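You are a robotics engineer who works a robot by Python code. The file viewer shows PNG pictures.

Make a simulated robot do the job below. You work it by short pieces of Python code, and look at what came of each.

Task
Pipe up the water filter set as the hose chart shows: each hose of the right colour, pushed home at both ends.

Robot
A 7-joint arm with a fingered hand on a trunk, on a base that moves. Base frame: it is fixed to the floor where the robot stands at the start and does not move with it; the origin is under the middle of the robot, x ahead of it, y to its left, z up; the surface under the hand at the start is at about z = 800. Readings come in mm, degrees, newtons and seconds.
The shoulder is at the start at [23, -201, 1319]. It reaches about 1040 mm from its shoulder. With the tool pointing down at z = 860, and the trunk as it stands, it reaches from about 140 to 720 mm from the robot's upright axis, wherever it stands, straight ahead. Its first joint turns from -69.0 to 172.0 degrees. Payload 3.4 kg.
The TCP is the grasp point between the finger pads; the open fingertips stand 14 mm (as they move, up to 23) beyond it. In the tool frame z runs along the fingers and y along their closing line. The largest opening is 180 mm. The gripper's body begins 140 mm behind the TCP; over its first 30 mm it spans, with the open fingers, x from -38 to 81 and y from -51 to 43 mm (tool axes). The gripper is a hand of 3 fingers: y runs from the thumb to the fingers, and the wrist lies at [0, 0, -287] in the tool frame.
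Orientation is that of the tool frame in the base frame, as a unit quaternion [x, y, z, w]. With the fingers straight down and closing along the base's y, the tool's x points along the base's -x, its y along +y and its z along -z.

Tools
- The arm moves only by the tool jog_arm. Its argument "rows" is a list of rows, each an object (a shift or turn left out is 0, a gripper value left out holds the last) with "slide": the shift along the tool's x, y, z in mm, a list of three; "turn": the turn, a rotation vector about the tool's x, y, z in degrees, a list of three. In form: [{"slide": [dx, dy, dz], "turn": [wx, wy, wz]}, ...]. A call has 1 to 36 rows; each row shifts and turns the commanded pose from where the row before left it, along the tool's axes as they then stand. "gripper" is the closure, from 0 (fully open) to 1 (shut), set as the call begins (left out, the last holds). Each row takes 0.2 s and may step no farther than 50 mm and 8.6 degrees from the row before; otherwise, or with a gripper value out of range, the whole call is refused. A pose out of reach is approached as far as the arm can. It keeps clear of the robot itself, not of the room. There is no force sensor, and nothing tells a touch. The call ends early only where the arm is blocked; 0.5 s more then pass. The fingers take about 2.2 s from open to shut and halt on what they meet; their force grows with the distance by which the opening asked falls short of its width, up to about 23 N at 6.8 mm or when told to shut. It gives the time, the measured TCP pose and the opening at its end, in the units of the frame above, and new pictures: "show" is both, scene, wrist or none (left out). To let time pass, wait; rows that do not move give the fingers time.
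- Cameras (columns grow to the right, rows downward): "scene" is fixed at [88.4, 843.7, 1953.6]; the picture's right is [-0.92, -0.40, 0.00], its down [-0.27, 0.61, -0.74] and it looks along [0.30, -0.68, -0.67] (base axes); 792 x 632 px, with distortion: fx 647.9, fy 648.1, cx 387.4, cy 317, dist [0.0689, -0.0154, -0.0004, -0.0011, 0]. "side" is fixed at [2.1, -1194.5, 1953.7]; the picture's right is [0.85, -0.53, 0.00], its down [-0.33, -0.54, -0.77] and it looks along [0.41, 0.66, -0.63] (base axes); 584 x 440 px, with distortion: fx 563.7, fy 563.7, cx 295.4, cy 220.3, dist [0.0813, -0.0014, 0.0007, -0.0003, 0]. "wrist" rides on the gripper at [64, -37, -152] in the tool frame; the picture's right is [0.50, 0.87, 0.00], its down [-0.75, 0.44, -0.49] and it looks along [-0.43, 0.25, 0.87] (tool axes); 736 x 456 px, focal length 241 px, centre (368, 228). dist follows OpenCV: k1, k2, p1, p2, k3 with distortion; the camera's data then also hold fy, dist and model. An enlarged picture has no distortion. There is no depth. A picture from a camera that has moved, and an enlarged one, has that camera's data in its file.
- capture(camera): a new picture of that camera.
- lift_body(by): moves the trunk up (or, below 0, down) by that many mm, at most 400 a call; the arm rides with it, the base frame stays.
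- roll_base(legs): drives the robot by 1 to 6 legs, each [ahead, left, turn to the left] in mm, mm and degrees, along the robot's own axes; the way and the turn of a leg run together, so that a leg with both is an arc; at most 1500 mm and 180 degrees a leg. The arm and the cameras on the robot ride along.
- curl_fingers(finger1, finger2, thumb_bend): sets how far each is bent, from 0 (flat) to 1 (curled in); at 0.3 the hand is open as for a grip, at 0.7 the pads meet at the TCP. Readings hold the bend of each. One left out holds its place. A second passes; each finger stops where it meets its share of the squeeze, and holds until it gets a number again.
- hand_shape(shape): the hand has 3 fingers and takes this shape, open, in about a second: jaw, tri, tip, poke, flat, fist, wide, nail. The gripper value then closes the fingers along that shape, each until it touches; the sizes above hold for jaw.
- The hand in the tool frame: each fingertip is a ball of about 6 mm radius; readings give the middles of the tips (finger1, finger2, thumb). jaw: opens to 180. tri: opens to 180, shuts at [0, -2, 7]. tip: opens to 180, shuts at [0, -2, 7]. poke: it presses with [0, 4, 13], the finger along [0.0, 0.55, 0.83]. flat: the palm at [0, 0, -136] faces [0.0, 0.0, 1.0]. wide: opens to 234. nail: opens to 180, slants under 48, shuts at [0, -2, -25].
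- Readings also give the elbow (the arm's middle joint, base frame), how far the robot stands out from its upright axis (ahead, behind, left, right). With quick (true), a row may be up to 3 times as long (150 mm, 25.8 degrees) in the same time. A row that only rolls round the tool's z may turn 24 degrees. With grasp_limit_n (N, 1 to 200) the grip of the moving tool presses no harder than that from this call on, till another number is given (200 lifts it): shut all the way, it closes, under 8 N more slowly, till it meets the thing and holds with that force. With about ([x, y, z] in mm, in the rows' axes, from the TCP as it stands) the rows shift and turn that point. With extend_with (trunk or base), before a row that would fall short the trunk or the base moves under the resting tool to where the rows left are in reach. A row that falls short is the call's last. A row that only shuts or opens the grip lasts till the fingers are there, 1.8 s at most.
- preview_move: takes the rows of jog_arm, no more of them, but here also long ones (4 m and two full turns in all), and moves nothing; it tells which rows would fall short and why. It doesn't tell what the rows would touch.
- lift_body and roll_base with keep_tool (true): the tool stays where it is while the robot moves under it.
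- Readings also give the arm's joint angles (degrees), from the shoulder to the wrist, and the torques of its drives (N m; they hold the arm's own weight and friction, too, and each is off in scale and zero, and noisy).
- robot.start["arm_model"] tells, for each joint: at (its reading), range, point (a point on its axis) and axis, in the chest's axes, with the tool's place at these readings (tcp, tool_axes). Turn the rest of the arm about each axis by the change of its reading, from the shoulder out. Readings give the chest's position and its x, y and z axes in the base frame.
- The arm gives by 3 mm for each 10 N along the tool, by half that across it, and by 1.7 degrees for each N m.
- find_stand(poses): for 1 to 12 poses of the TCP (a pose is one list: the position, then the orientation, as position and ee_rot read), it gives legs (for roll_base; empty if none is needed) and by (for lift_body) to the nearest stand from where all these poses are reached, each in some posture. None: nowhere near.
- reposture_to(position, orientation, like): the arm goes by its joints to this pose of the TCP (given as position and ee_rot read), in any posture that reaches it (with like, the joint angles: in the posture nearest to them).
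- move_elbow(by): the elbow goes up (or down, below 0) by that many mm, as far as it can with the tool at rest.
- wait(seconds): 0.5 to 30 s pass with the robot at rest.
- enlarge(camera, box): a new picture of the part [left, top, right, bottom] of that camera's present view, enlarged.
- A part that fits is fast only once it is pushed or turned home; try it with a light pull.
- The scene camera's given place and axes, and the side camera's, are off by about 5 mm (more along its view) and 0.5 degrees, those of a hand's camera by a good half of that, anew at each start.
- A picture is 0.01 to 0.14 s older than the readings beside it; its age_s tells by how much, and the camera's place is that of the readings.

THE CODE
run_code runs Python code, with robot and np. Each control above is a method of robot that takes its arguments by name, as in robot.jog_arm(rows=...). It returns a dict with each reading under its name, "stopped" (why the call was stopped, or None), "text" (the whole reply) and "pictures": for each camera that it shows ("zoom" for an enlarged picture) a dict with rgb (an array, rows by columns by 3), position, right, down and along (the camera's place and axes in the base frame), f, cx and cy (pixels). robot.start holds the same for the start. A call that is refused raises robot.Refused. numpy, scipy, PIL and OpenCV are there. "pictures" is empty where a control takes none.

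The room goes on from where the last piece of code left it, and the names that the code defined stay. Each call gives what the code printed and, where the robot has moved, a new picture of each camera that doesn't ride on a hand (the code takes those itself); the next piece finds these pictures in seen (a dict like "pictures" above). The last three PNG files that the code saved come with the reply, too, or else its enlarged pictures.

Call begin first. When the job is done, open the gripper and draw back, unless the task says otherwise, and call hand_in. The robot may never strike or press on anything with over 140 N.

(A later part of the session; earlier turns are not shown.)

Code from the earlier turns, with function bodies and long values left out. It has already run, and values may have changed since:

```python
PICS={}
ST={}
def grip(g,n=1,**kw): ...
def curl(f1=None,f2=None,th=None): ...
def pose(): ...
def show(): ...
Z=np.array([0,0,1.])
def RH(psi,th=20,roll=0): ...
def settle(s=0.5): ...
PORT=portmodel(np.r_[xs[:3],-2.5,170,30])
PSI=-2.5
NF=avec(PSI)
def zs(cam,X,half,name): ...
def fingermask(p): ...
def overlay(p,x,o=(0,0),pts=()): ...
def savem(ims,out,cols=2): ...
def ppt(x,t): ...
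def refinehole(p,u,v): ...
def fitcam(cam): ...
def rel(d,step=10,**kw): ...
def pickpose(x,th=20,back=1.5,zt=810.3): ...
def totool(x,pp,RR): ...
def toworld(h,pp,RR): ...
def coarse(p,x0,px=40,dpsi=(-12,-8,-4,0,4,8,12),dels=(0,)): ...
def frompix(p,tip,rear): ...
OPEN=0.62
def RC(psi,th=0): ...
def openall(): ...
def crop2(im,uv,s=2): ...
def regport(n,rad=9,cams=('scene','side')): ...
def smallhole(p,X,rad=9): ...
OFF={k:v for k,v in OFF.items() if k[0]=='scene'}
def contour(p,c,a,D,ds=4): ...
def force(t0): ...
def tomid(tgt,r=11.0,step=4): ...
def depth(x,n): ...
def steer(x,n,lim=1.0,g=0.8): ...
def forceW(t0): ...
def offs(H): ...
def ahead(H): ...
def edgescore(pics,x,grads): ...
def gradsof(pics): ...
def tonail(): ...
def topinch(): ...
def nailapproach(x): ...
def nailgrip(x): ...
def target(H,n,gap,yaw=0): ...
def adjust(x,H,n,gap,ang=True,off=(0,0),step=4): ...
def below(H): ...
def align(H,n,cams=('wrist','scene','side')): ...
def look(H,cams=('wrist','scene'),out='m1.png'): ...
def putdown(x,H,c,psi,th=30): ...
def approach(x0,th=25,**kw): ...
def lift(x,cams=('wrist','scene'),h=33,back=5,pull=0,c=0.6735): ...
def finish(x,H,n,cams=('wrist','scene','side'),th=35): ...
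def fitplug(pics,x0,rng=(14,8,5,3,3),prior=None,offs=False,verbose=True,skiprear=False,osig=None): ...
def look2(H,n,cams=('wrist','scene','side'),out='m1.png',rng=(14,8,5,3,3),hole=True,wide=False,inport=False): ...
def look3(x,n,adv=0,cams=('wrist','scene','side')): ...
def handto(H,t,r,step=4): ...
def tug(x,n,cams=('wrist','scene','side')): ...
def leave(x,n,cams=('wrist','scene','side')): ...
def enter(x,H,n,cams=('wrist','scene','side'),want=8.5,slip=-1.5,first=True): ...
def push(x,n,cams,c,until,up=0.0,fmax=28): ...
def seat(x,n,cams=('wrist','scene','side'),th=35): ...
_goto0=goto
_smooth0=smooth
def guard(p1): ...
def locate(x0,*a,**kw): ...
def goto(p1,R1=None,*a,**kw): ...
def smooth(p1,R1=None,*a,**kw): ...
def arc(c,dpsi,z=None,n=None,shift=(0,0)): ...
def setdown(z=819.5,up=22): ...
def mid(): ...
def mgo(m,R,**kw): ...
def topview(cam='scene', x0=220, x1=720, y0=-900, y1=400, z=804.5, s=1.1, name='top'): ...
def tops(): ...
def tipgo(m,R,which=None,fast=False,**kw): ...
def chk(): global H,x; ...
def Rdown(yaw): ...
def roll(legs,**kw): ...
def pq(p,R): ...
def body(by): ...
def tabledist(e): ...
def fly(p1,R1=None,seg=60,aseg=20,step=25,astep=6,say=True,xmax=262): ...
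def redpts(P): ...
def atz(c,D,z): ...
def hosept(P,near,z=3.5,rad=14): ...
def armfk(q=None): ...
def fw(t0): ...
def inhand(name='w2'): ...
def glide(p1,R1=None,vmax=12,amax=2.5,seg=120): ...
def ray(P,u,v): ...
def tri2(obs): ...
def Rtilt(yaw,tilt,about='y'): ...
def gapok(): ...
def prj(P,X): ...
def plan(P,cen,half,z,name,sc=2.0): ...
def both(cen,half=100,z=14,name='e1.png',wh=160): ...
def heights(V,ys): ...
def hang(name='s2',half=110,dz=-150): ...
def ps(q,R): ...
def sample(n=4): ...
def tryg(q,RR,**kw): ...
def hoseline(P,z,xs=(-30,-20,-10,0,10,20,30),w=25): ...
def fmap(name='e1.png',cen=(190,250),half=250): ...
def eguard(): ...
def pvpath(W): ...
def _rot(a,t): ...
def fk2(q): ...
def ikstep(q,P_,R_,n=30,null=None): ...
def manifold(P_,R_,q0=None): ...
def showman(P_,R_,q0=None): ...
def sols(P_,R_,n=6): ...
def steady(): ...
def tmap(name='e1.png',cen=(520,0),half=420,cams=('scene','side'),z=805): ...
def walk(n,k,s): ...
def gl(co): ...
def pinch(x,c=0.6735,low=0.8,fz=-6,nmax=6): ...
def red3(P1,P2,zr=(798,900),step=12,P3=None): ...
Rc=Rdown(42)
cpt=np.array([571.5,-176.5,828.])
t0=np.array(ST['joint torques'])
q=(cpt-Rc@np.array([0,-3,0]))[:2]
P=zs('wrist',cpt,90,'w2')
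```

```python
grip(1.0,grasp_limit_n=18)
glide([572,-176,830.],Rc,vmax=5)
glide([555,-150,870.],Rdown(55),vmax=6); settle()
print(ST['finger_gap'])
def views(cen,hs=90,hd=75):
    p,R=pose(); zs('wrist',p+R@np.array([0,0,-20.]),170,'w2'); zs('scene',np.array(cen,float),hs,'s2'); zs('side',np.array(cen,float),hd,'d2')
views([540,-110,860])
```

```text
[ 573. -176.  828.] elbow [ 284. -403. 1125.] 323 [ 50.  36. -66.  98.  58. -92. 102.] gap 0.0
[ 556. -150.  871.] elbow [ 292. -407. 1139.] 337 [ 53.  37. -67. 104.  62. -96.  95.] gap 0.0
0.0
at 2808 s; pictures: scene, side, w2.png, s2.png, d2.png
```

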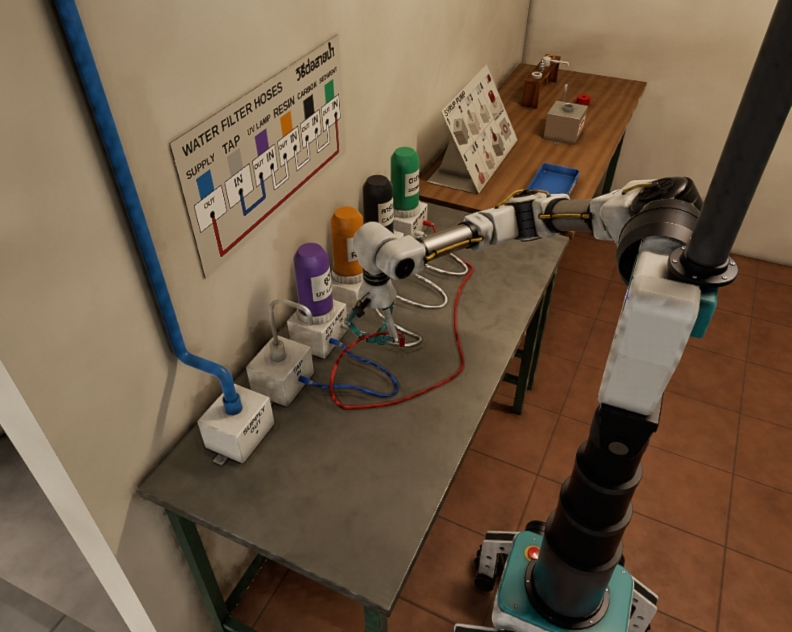

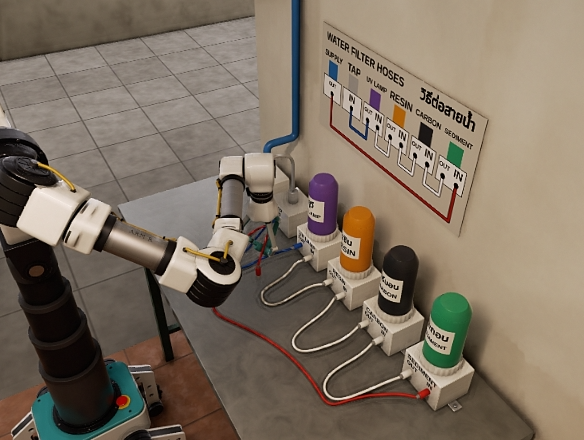

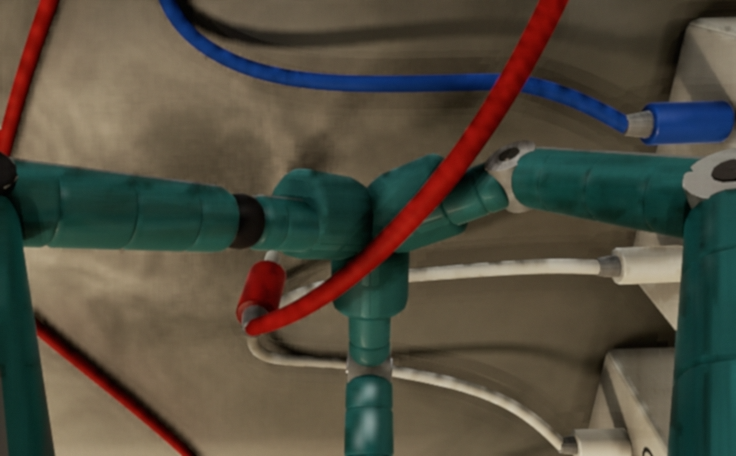

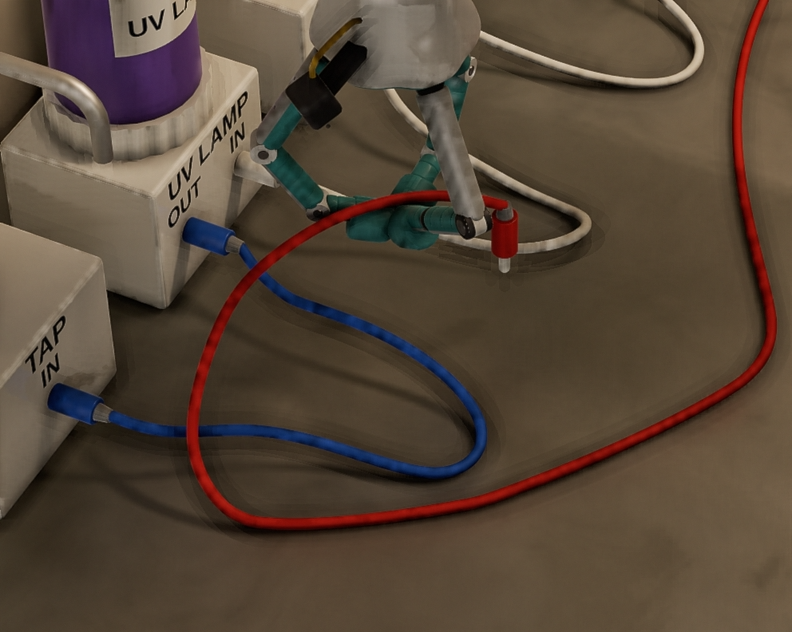

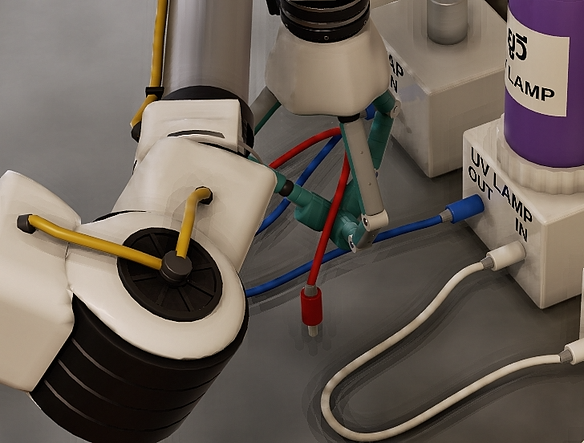

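```python
glide([540,-80,900.],Rdown(95),vmax=7,amax=2.5)
glide([525,0,915.],Rdown(135),vmax=7,amax=2.5); settle()
views([500,0,860],120,95)
```

```text
[539. -79. 899.] elbow [ 325. -376. 1158.] 356 [ 60.  31. -73. 107.  65. -98.  65.] gap 0.0
[524.  -1. 916.] elbow [ 353. -324. 1173.] 371 [ 64.  24. -78. 106.  67. -98.  34.] gap 0.0
at 2823 s; pictures: scene, side, w2.png, s2.png, d2.png
```

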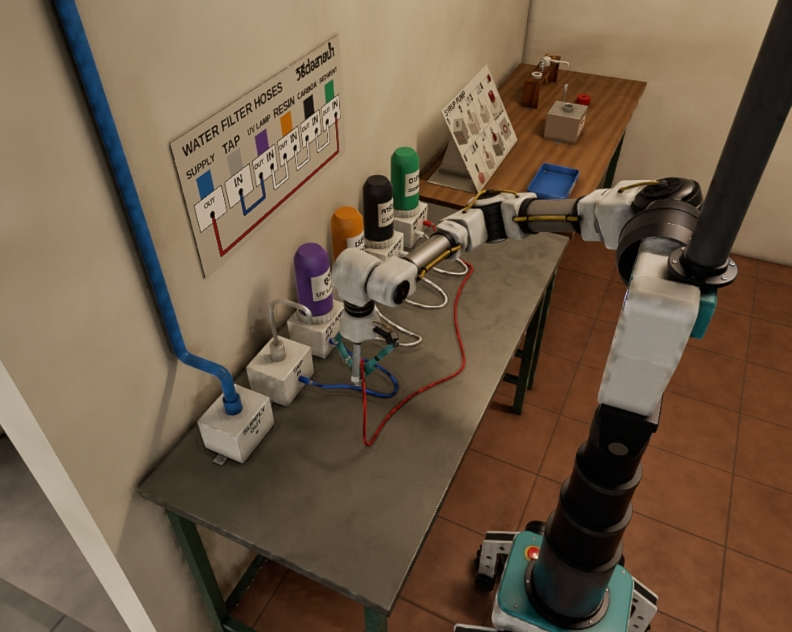

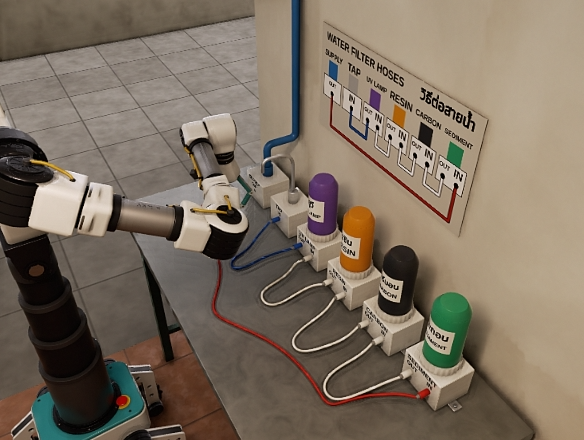

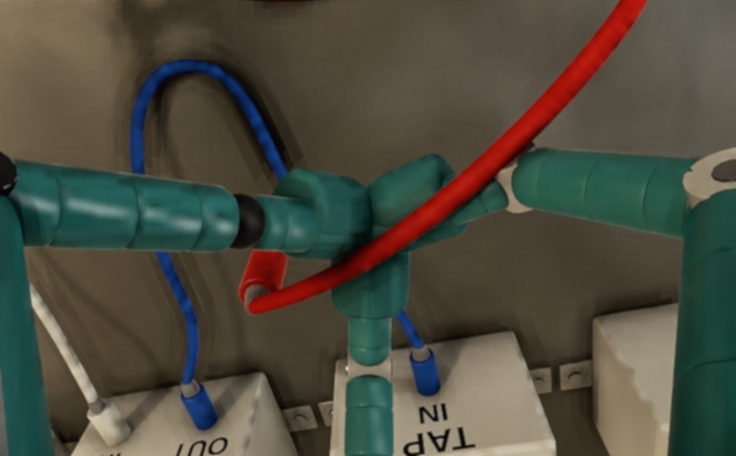

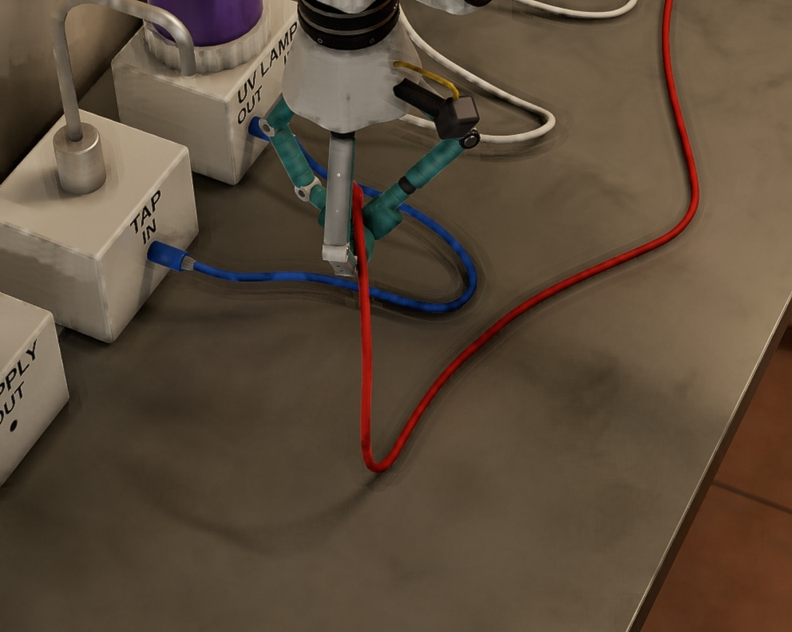

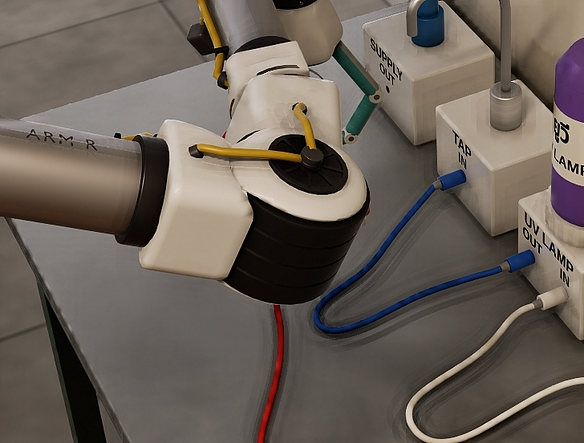

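```python
glide([545,90,910.],Rdown(170),vmax=7,amax=2.5)
glide([555,170,895.],Rdown(200),vmax=7,amax=2.5); settle()
views([500,120,850],120,95)
```

```text
[546.  90. 910.] elbow [ 386. -239. 1191.] 389 [ 69.  11. -83.  92.  69. -93.   0.] gap 0.0
[555. 170. 894.] elbow [ 386. -159. 1203.] 401 [ 71.  -1. -87.  78.  71. -89. -31.] gap 0.0
at 2833 s; pictures: scene, side, w2.png, s2.png, d2.png
```

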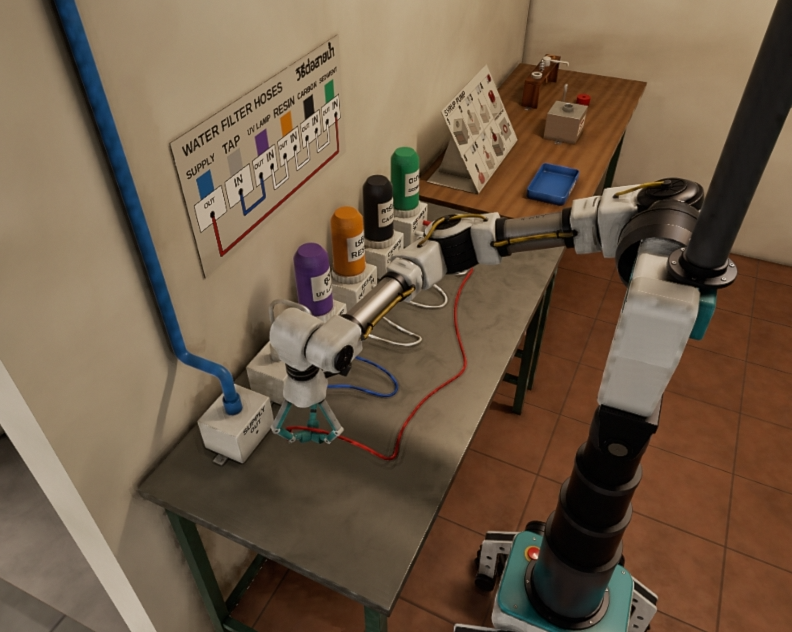

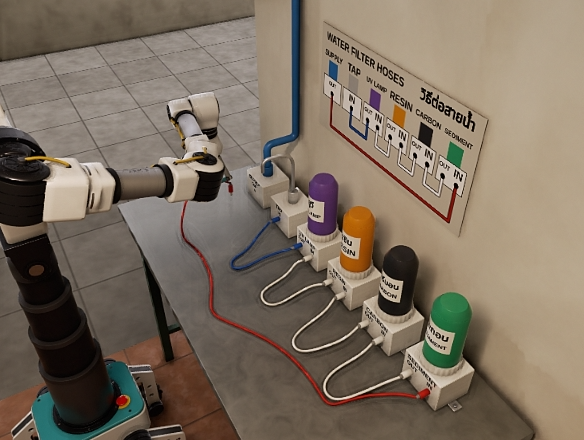

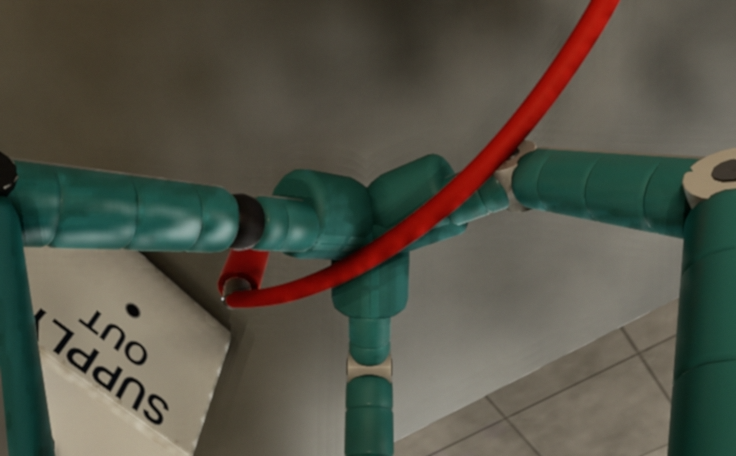

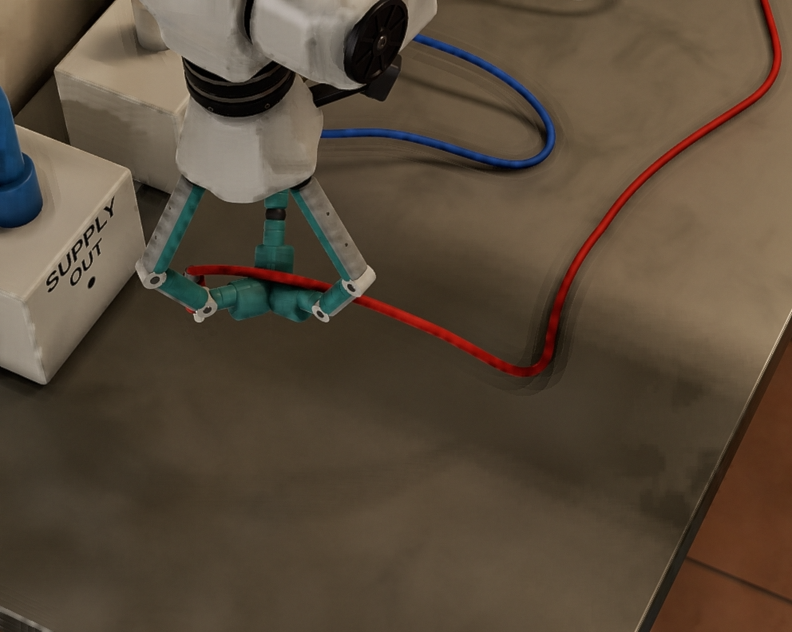

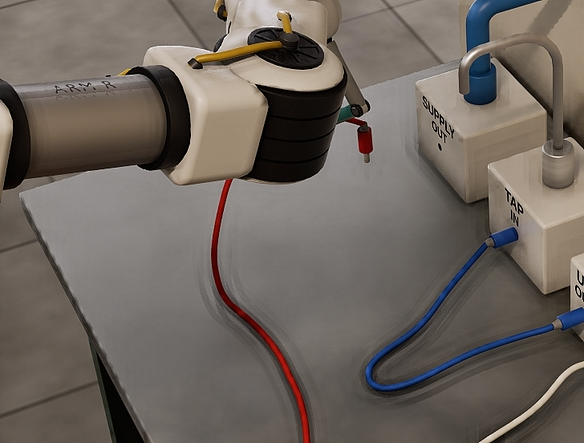

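```python
rl=tri2([(PICS['d2'],361,123),(PICS['s2'],188,272),(PICS['w2'],232,298)]);tp=tri2([(PICS['d2'],366,162),(PICS['s2'],194,311)])
print(rl,tp,pose()[0]); tmap('e1.png',cen=(520,50),half=330)
```

```text
[612.84 170.18 898.33] [613.87 167.63 851.67] [555.2 169.9 894.3]
at 2833 s; pictures: e1.png
```

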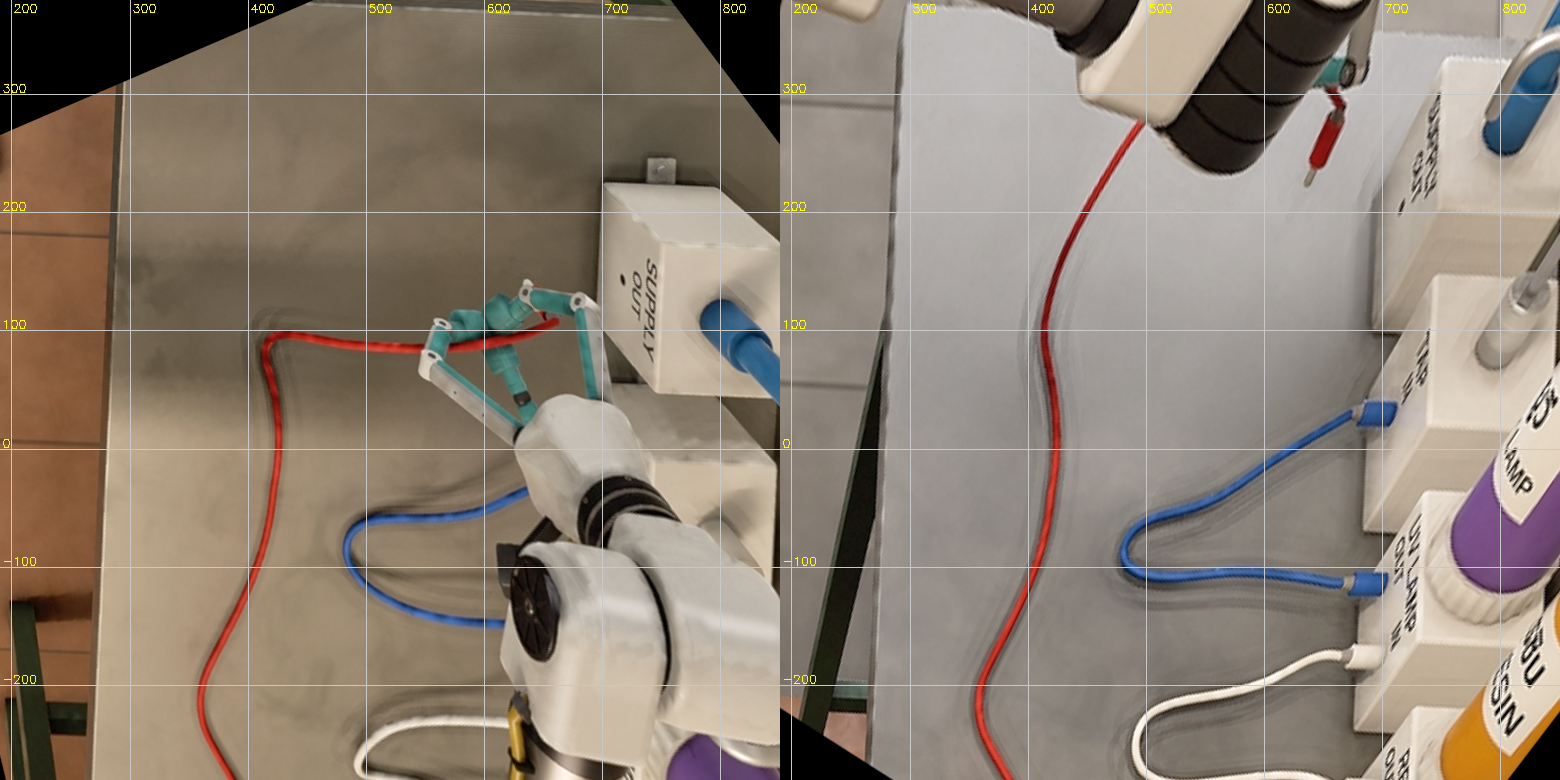

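```python
Rc=Rdown(200)
glide([580,195,860.],Rc,vmax=5); settle(1.0)
_smooth0(np.array([580,195,843.]),Rc,vmax=4,amax=2); settle()
zs('side',np.array([620,190,830.]),45,'d1')
for q in ([570,194,838.],[558,193,828.],[548,192,814.],[542,192,800.]):
    _goto0(np.array(q),Rc,step=4,fix=0)
settle(); views([560,170,830],80,60)
```

```text
[580. 195. 860.] elbow [ 374. -110. 1190.] 388 [ 70.  -8. -89.  63.  69. -84. -37.] gap 0.0
at 2846 s; pictures: scene, side, w2.png, s2.png, d2.png
```

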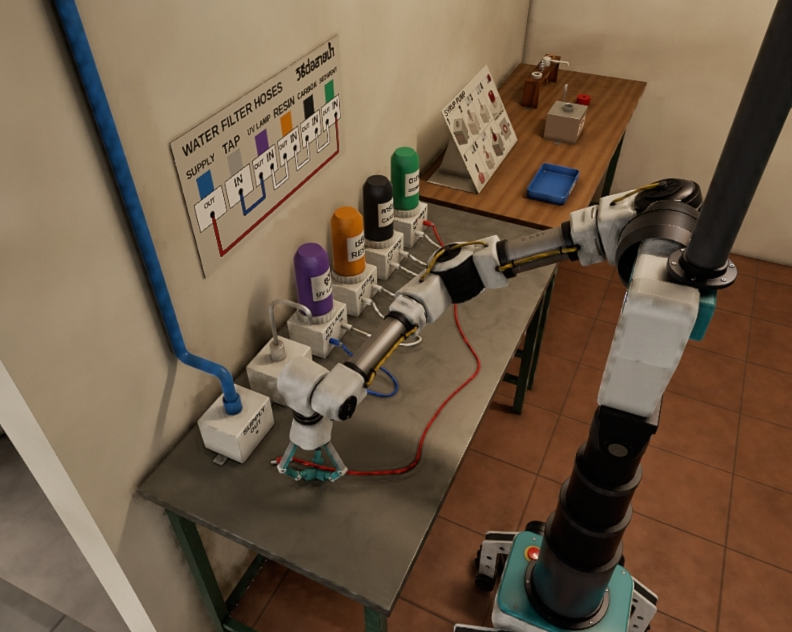

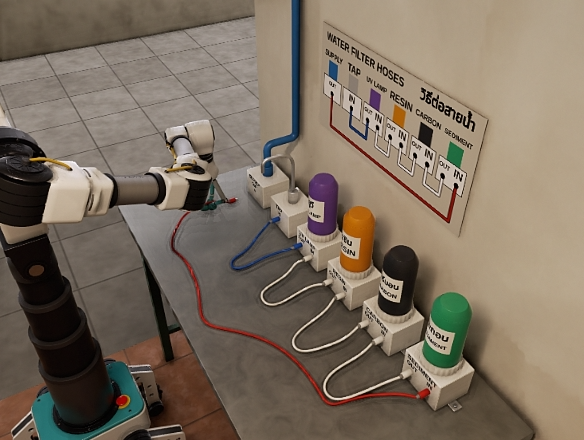

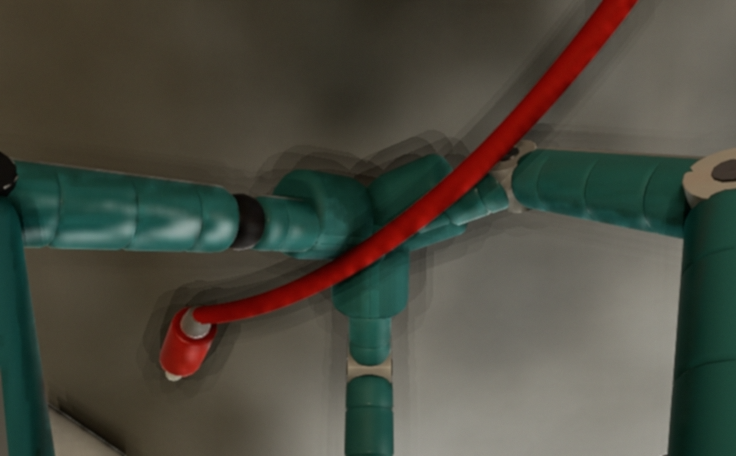

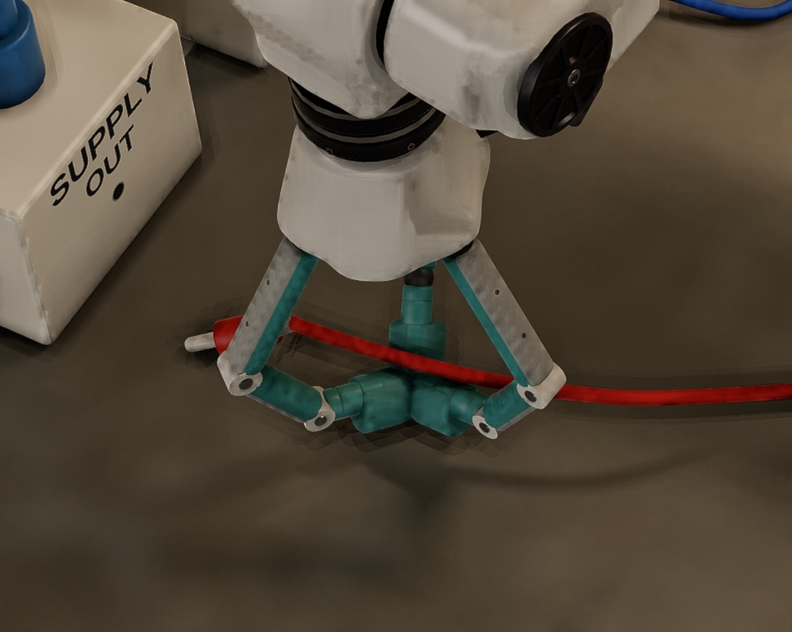

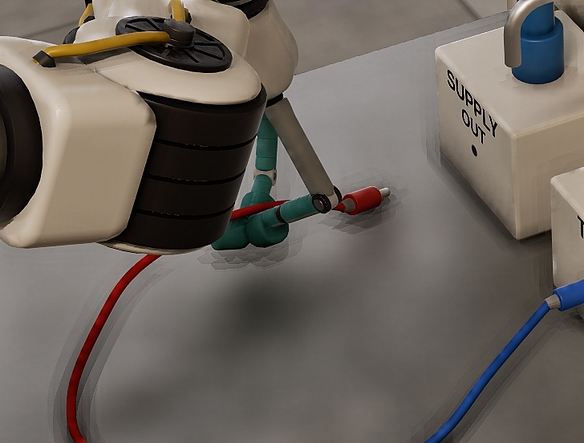

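```python
_goto0(np.array([545,192,787.]),Rc,step=4,fix=0); settle()
grip(0.9,grasp_limit_n=8); grip(0.8); settle(1.0)
zs('wrist',np.array([570,190,805.]),170,'w1')
print(ST['fingertips'])
tmap('e1.png',cen=(500,0),half=400)
```

```text
[[21.0, 12.3, -24.9], [-21.3, 11.7, -24.9], [0.2, -24.2, -24.7]]
at 2853 s; pictures: scene, side, w1.png, e1.png
```

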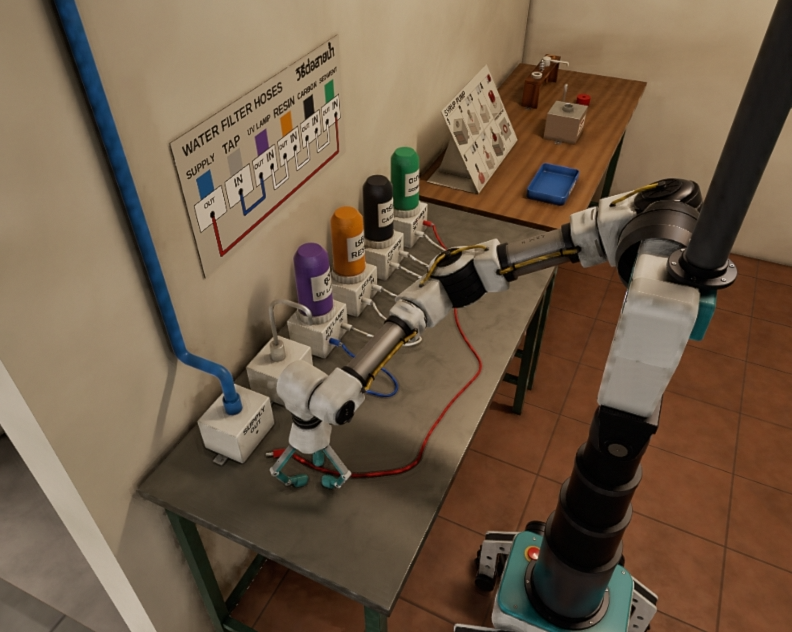

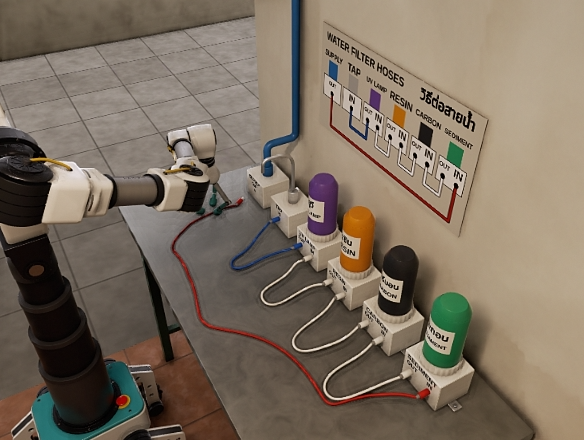

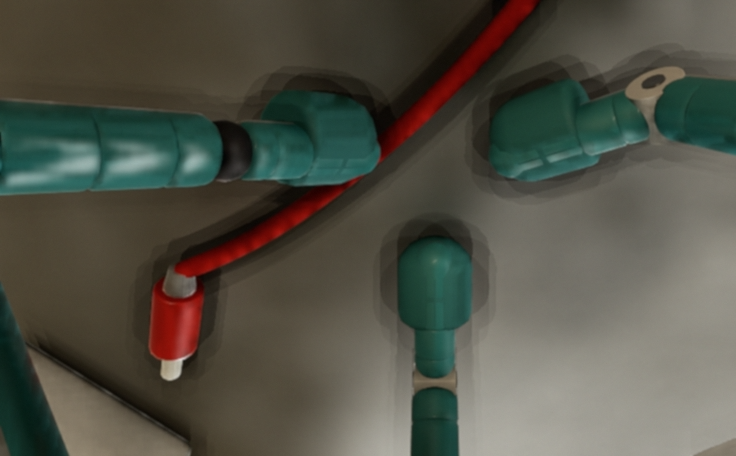

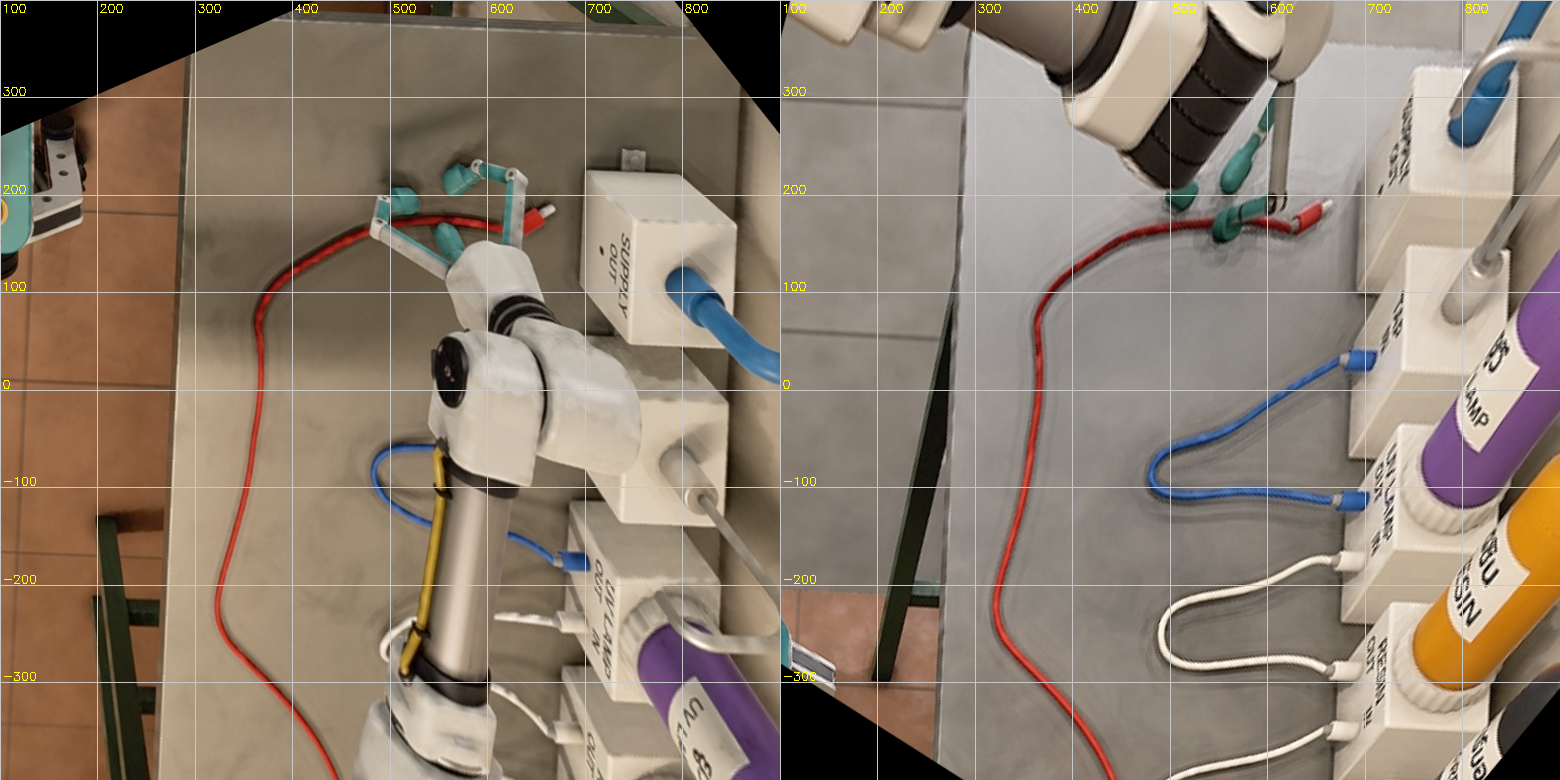

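```python
grip(0.72); settle()
_goto0(np.array([545,186,800.]),Rc,step=3,fix=0); glide([545,186,850.],Rc,vmax=5); settle()
glide([490,170,930.],Rdown(170),vmax=10)
glide([490,150,930.],Rdown(100),vmax=12,amax=4)
glide([520,150,930.],RH(20,25),vmax=12,amax=4)
topinch(); curl(1.0,OPEN,OPEN); settle(); print(ST['fingertips'],ST['bend'])
tmap('e1.png',cen=(500,0),half=400); zs('wrist',np.array([630,160,808.]),110,'w2')
```

```text
[546. 185. 851.] elbow [ 376. -140. 1181.] 379 [ 68.  -4. -90.  74.  69. -85. -32.] gap 50.2
[489. 170. 929.] elbow [ 385. -183. 1188.] 386 [ 69.   2. -84.  94.  68. -96.  10.] gap 50.2
[490. 150. 930.] elbow [ 374. -191. 1160.] 358 [  64.    4.  -78.   96.   64. -102.   77.] gap 50.2
[520. 150. 930.] elbow [ 325. -233. 1088.] 286 [ 51.  10. -78. 111.  30. -97. 128.] gap 50.2
[[-38.6, -21.4, -70.4], [-21.5, 12.0, 7.1], [-0.2, -24.5, 7.5]] [1.0, 0.62, 0.62]
at 2886 s; pictures: scene, side, e1.png, w2.png
```

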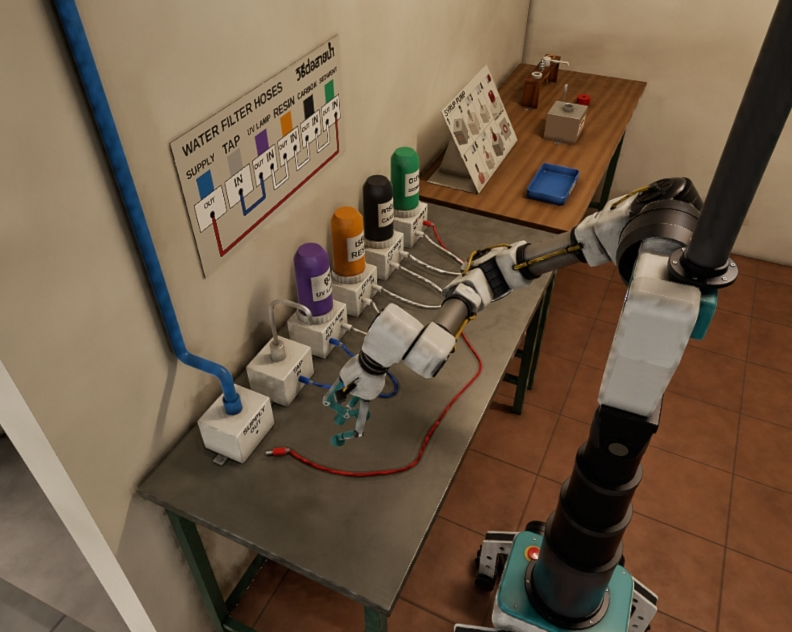

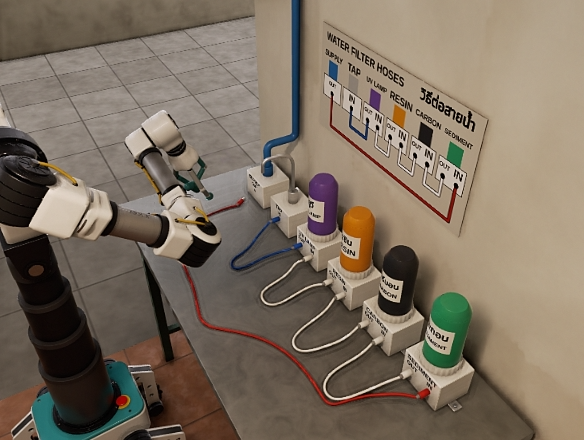

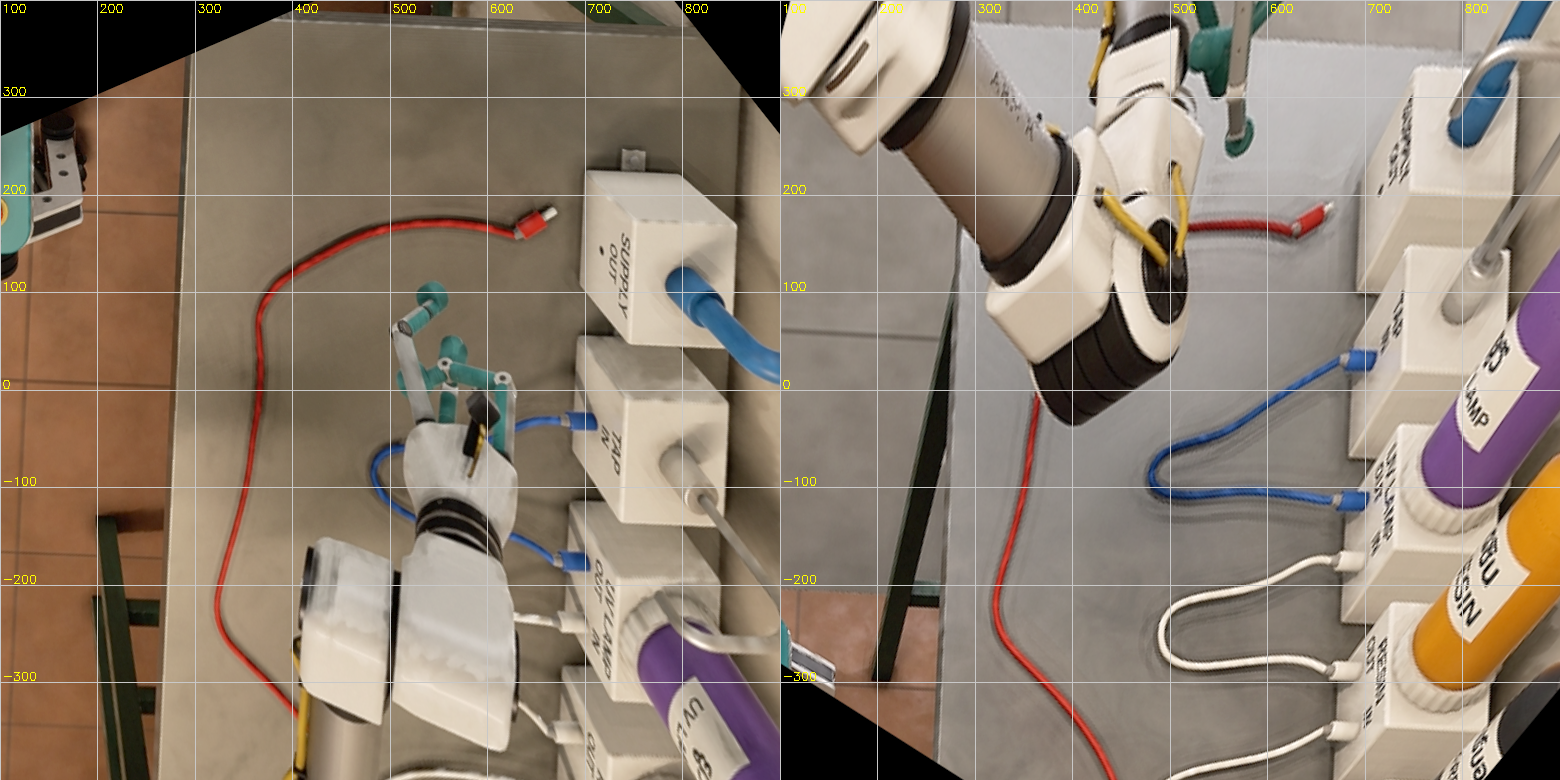

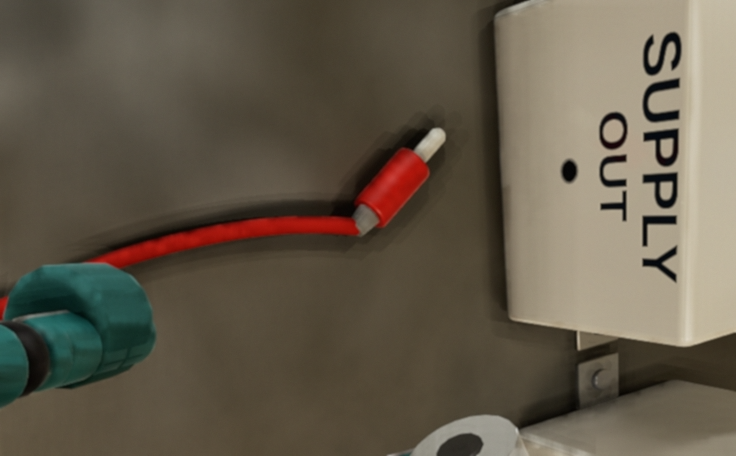

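```python
x=frompix(PICS['w2'],(442,130),(362,226)); print(x)
x=locate(x); Pk,Rk=pickpose(x,28,4,809.3); print(Pk)
Ri=RH(PSI,35)
print(pvpath([(Pk+[0,0,45],Rk),(Pk,Rk),(Pk+[0,0,35],Rk),(PORT['sup']-NF*45+Z*10,RH(PSI,28)),(PORT['sup']-NF*15+Z*10,RH(PSI,28)),(PORT['sup']-NF*35+Z*10,Ri)]))
savem([locate.im],'m1.png',cols=1); print([k for k in OFF])
```

```text
[643.5  172.29 808.3   33.3   -2.  ]
fit [641.93 171.98 808.31  32.14  -0.8 ] n [206] rms 0.37
[641.75 171.86 819.24]
(8, 'every row is in reach\nfingertips at the last pose, as now bent (base frame): [[585.0, 170.0, 881.0], [654.0, 146.0, 836.0], [657.0, 188.0, 836.0]]')
[('scene', 'sup'), ('scene', 'tap'), ('scene', 'uvo'), ('scene', 'uvi'), ('scene', 'ro'), ('scene', 'ri'), ('scene', 'co'), ('scene', 'ci'), ('scene', 'so'), ('scene', 'si'), ('side', 'sup'), ('side', 'tap'), ('side', 'uvo'), ('side', 'uvi'), ('side', 'ro'), ('side', 'ri'), ('side', 'co'), ('side', 'ci'), ('side', 'so'), ('side', 'si')]
at 2886 s; pictures: scene, side, m1.png
```

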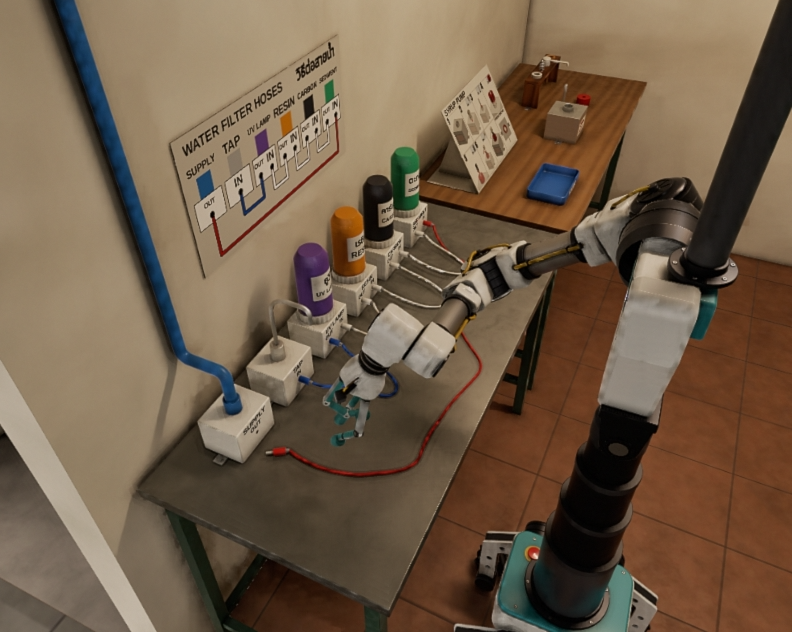

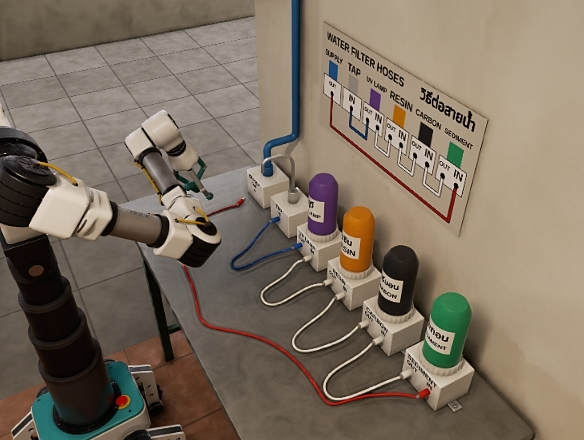

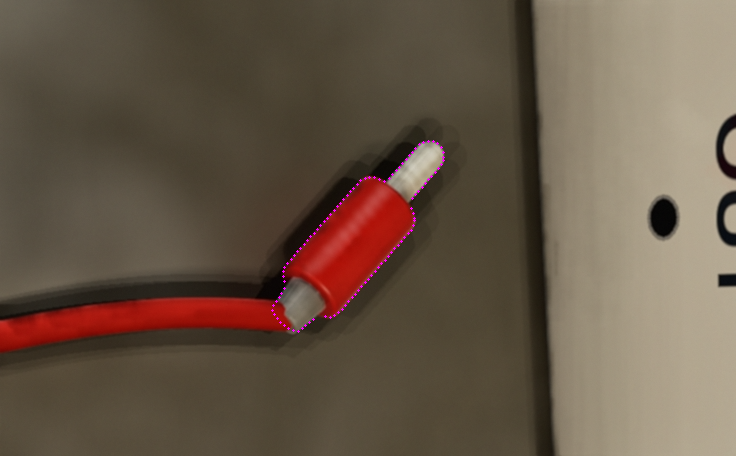

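```python
glide(Pk+[-25,-10,70],Rk,vmax=12)
x=approach(x,th=28,back=4,hover=38); print(x,ST['elbow'],tabledist(ST['elbow']),ST['joint angles']); assert np.linalg.norm(approach.d)<20
savem([locate.im],'m1.png',cols=1); p=zs('scene',np.array([630,160,850.]),80,'s2')
```

```text
[617. 162. 889.] elbow [ 340. -237. 1107.] 305 [ 55.  10. -79.  94.  34. -76. 108.] gap 71.1
fit [641.82 171.63 808.33  32.16  -0.84] n [152] rms 0.48
fit [642.21 171.21 808.32  31.75  -1.4 ] n [191] rms 0.41
to go [ -0.11  -0.59 -12.41] yaw err [ 0.17  0.13 -0.53]
[642.21 171.21 808.32  31.75  -1.4 ] [339.4, -208.1, 1096.7] 294.70000000000005 [53.5, 6.4, -81.3, 81.3, 33.6, -67.3, 104.8]
at 2892 s; pictures: scene, side, m1.png, s2.png
```

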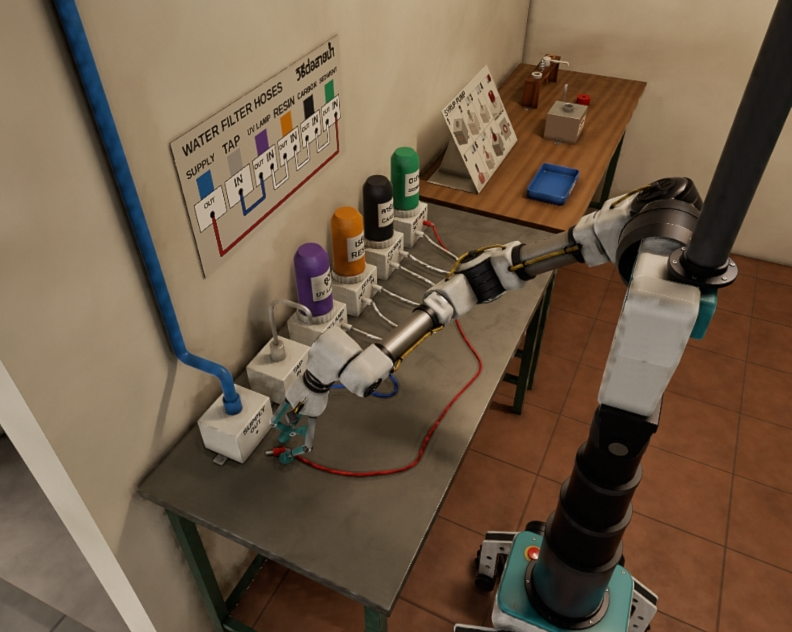

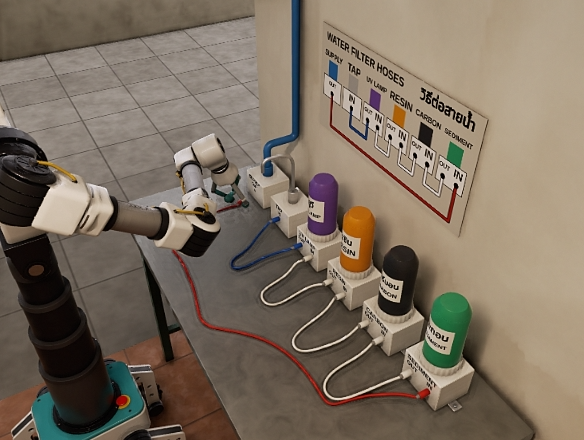

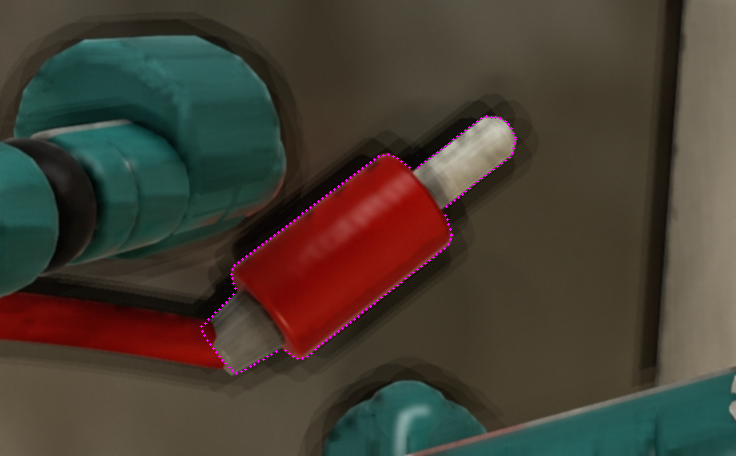

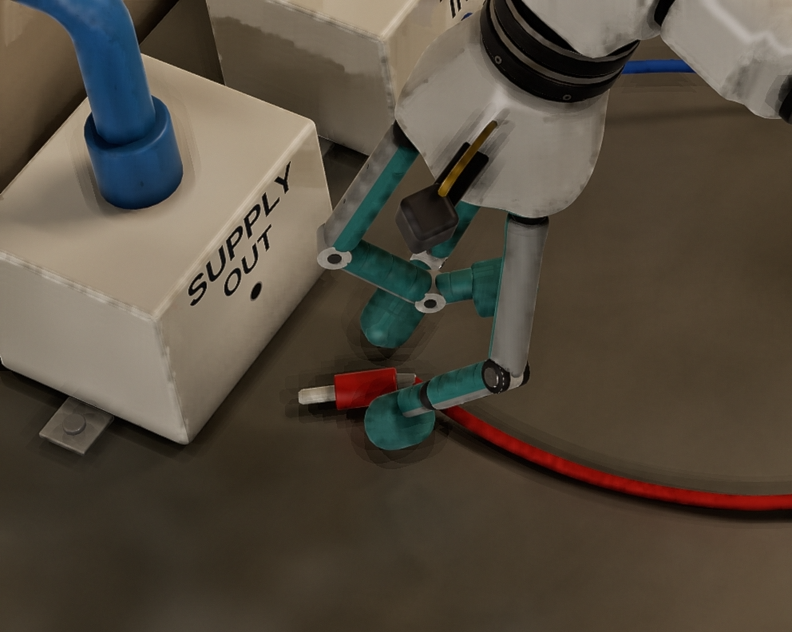

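```python
H=pinch(x);H=(H[0]+4*H[1],H[1])
rel(Z*9,step=4);x,H=look(H,out='m2.png');print(offs(H),ST['fingertips'][1:])
```

```text
pre [641.9, 171.4, 820.1] [ 0.3 -0.3 -1.1]
closed -4.8 [641.8, 171.3, 819.9] [[-11.0, 7.9, 6.7], [-0.2, -12.6, 6.8]] [ 0.4 -0.5 -0.7]
  down 0 [641.7, 170.3, 818.4] [ 0.   0.2 -1.2] [[-10.8, 7.8, 7.4], [-0.2, -12.6, 6.8]]
  down 1 [641.7, 170.2, 818.5] [ 0.9 -0.7 -6.8] [[-11.6, 7.4, 7.5], [-0.2, -12.6, 6.8]]
at [647.54 169.49 814.4 ] | yaw 34.7 pitch -2.1 | hand f-1.3 s3.5 z9.9 y0 t30 | ax0.0 sc19 n139
below 0.4 ahead 3.6 [[-11.1, 11.9, 8.3], [-0.1, -9.3, 7.1]]
at 2899 s; pictures: scene, side, m2.png
```

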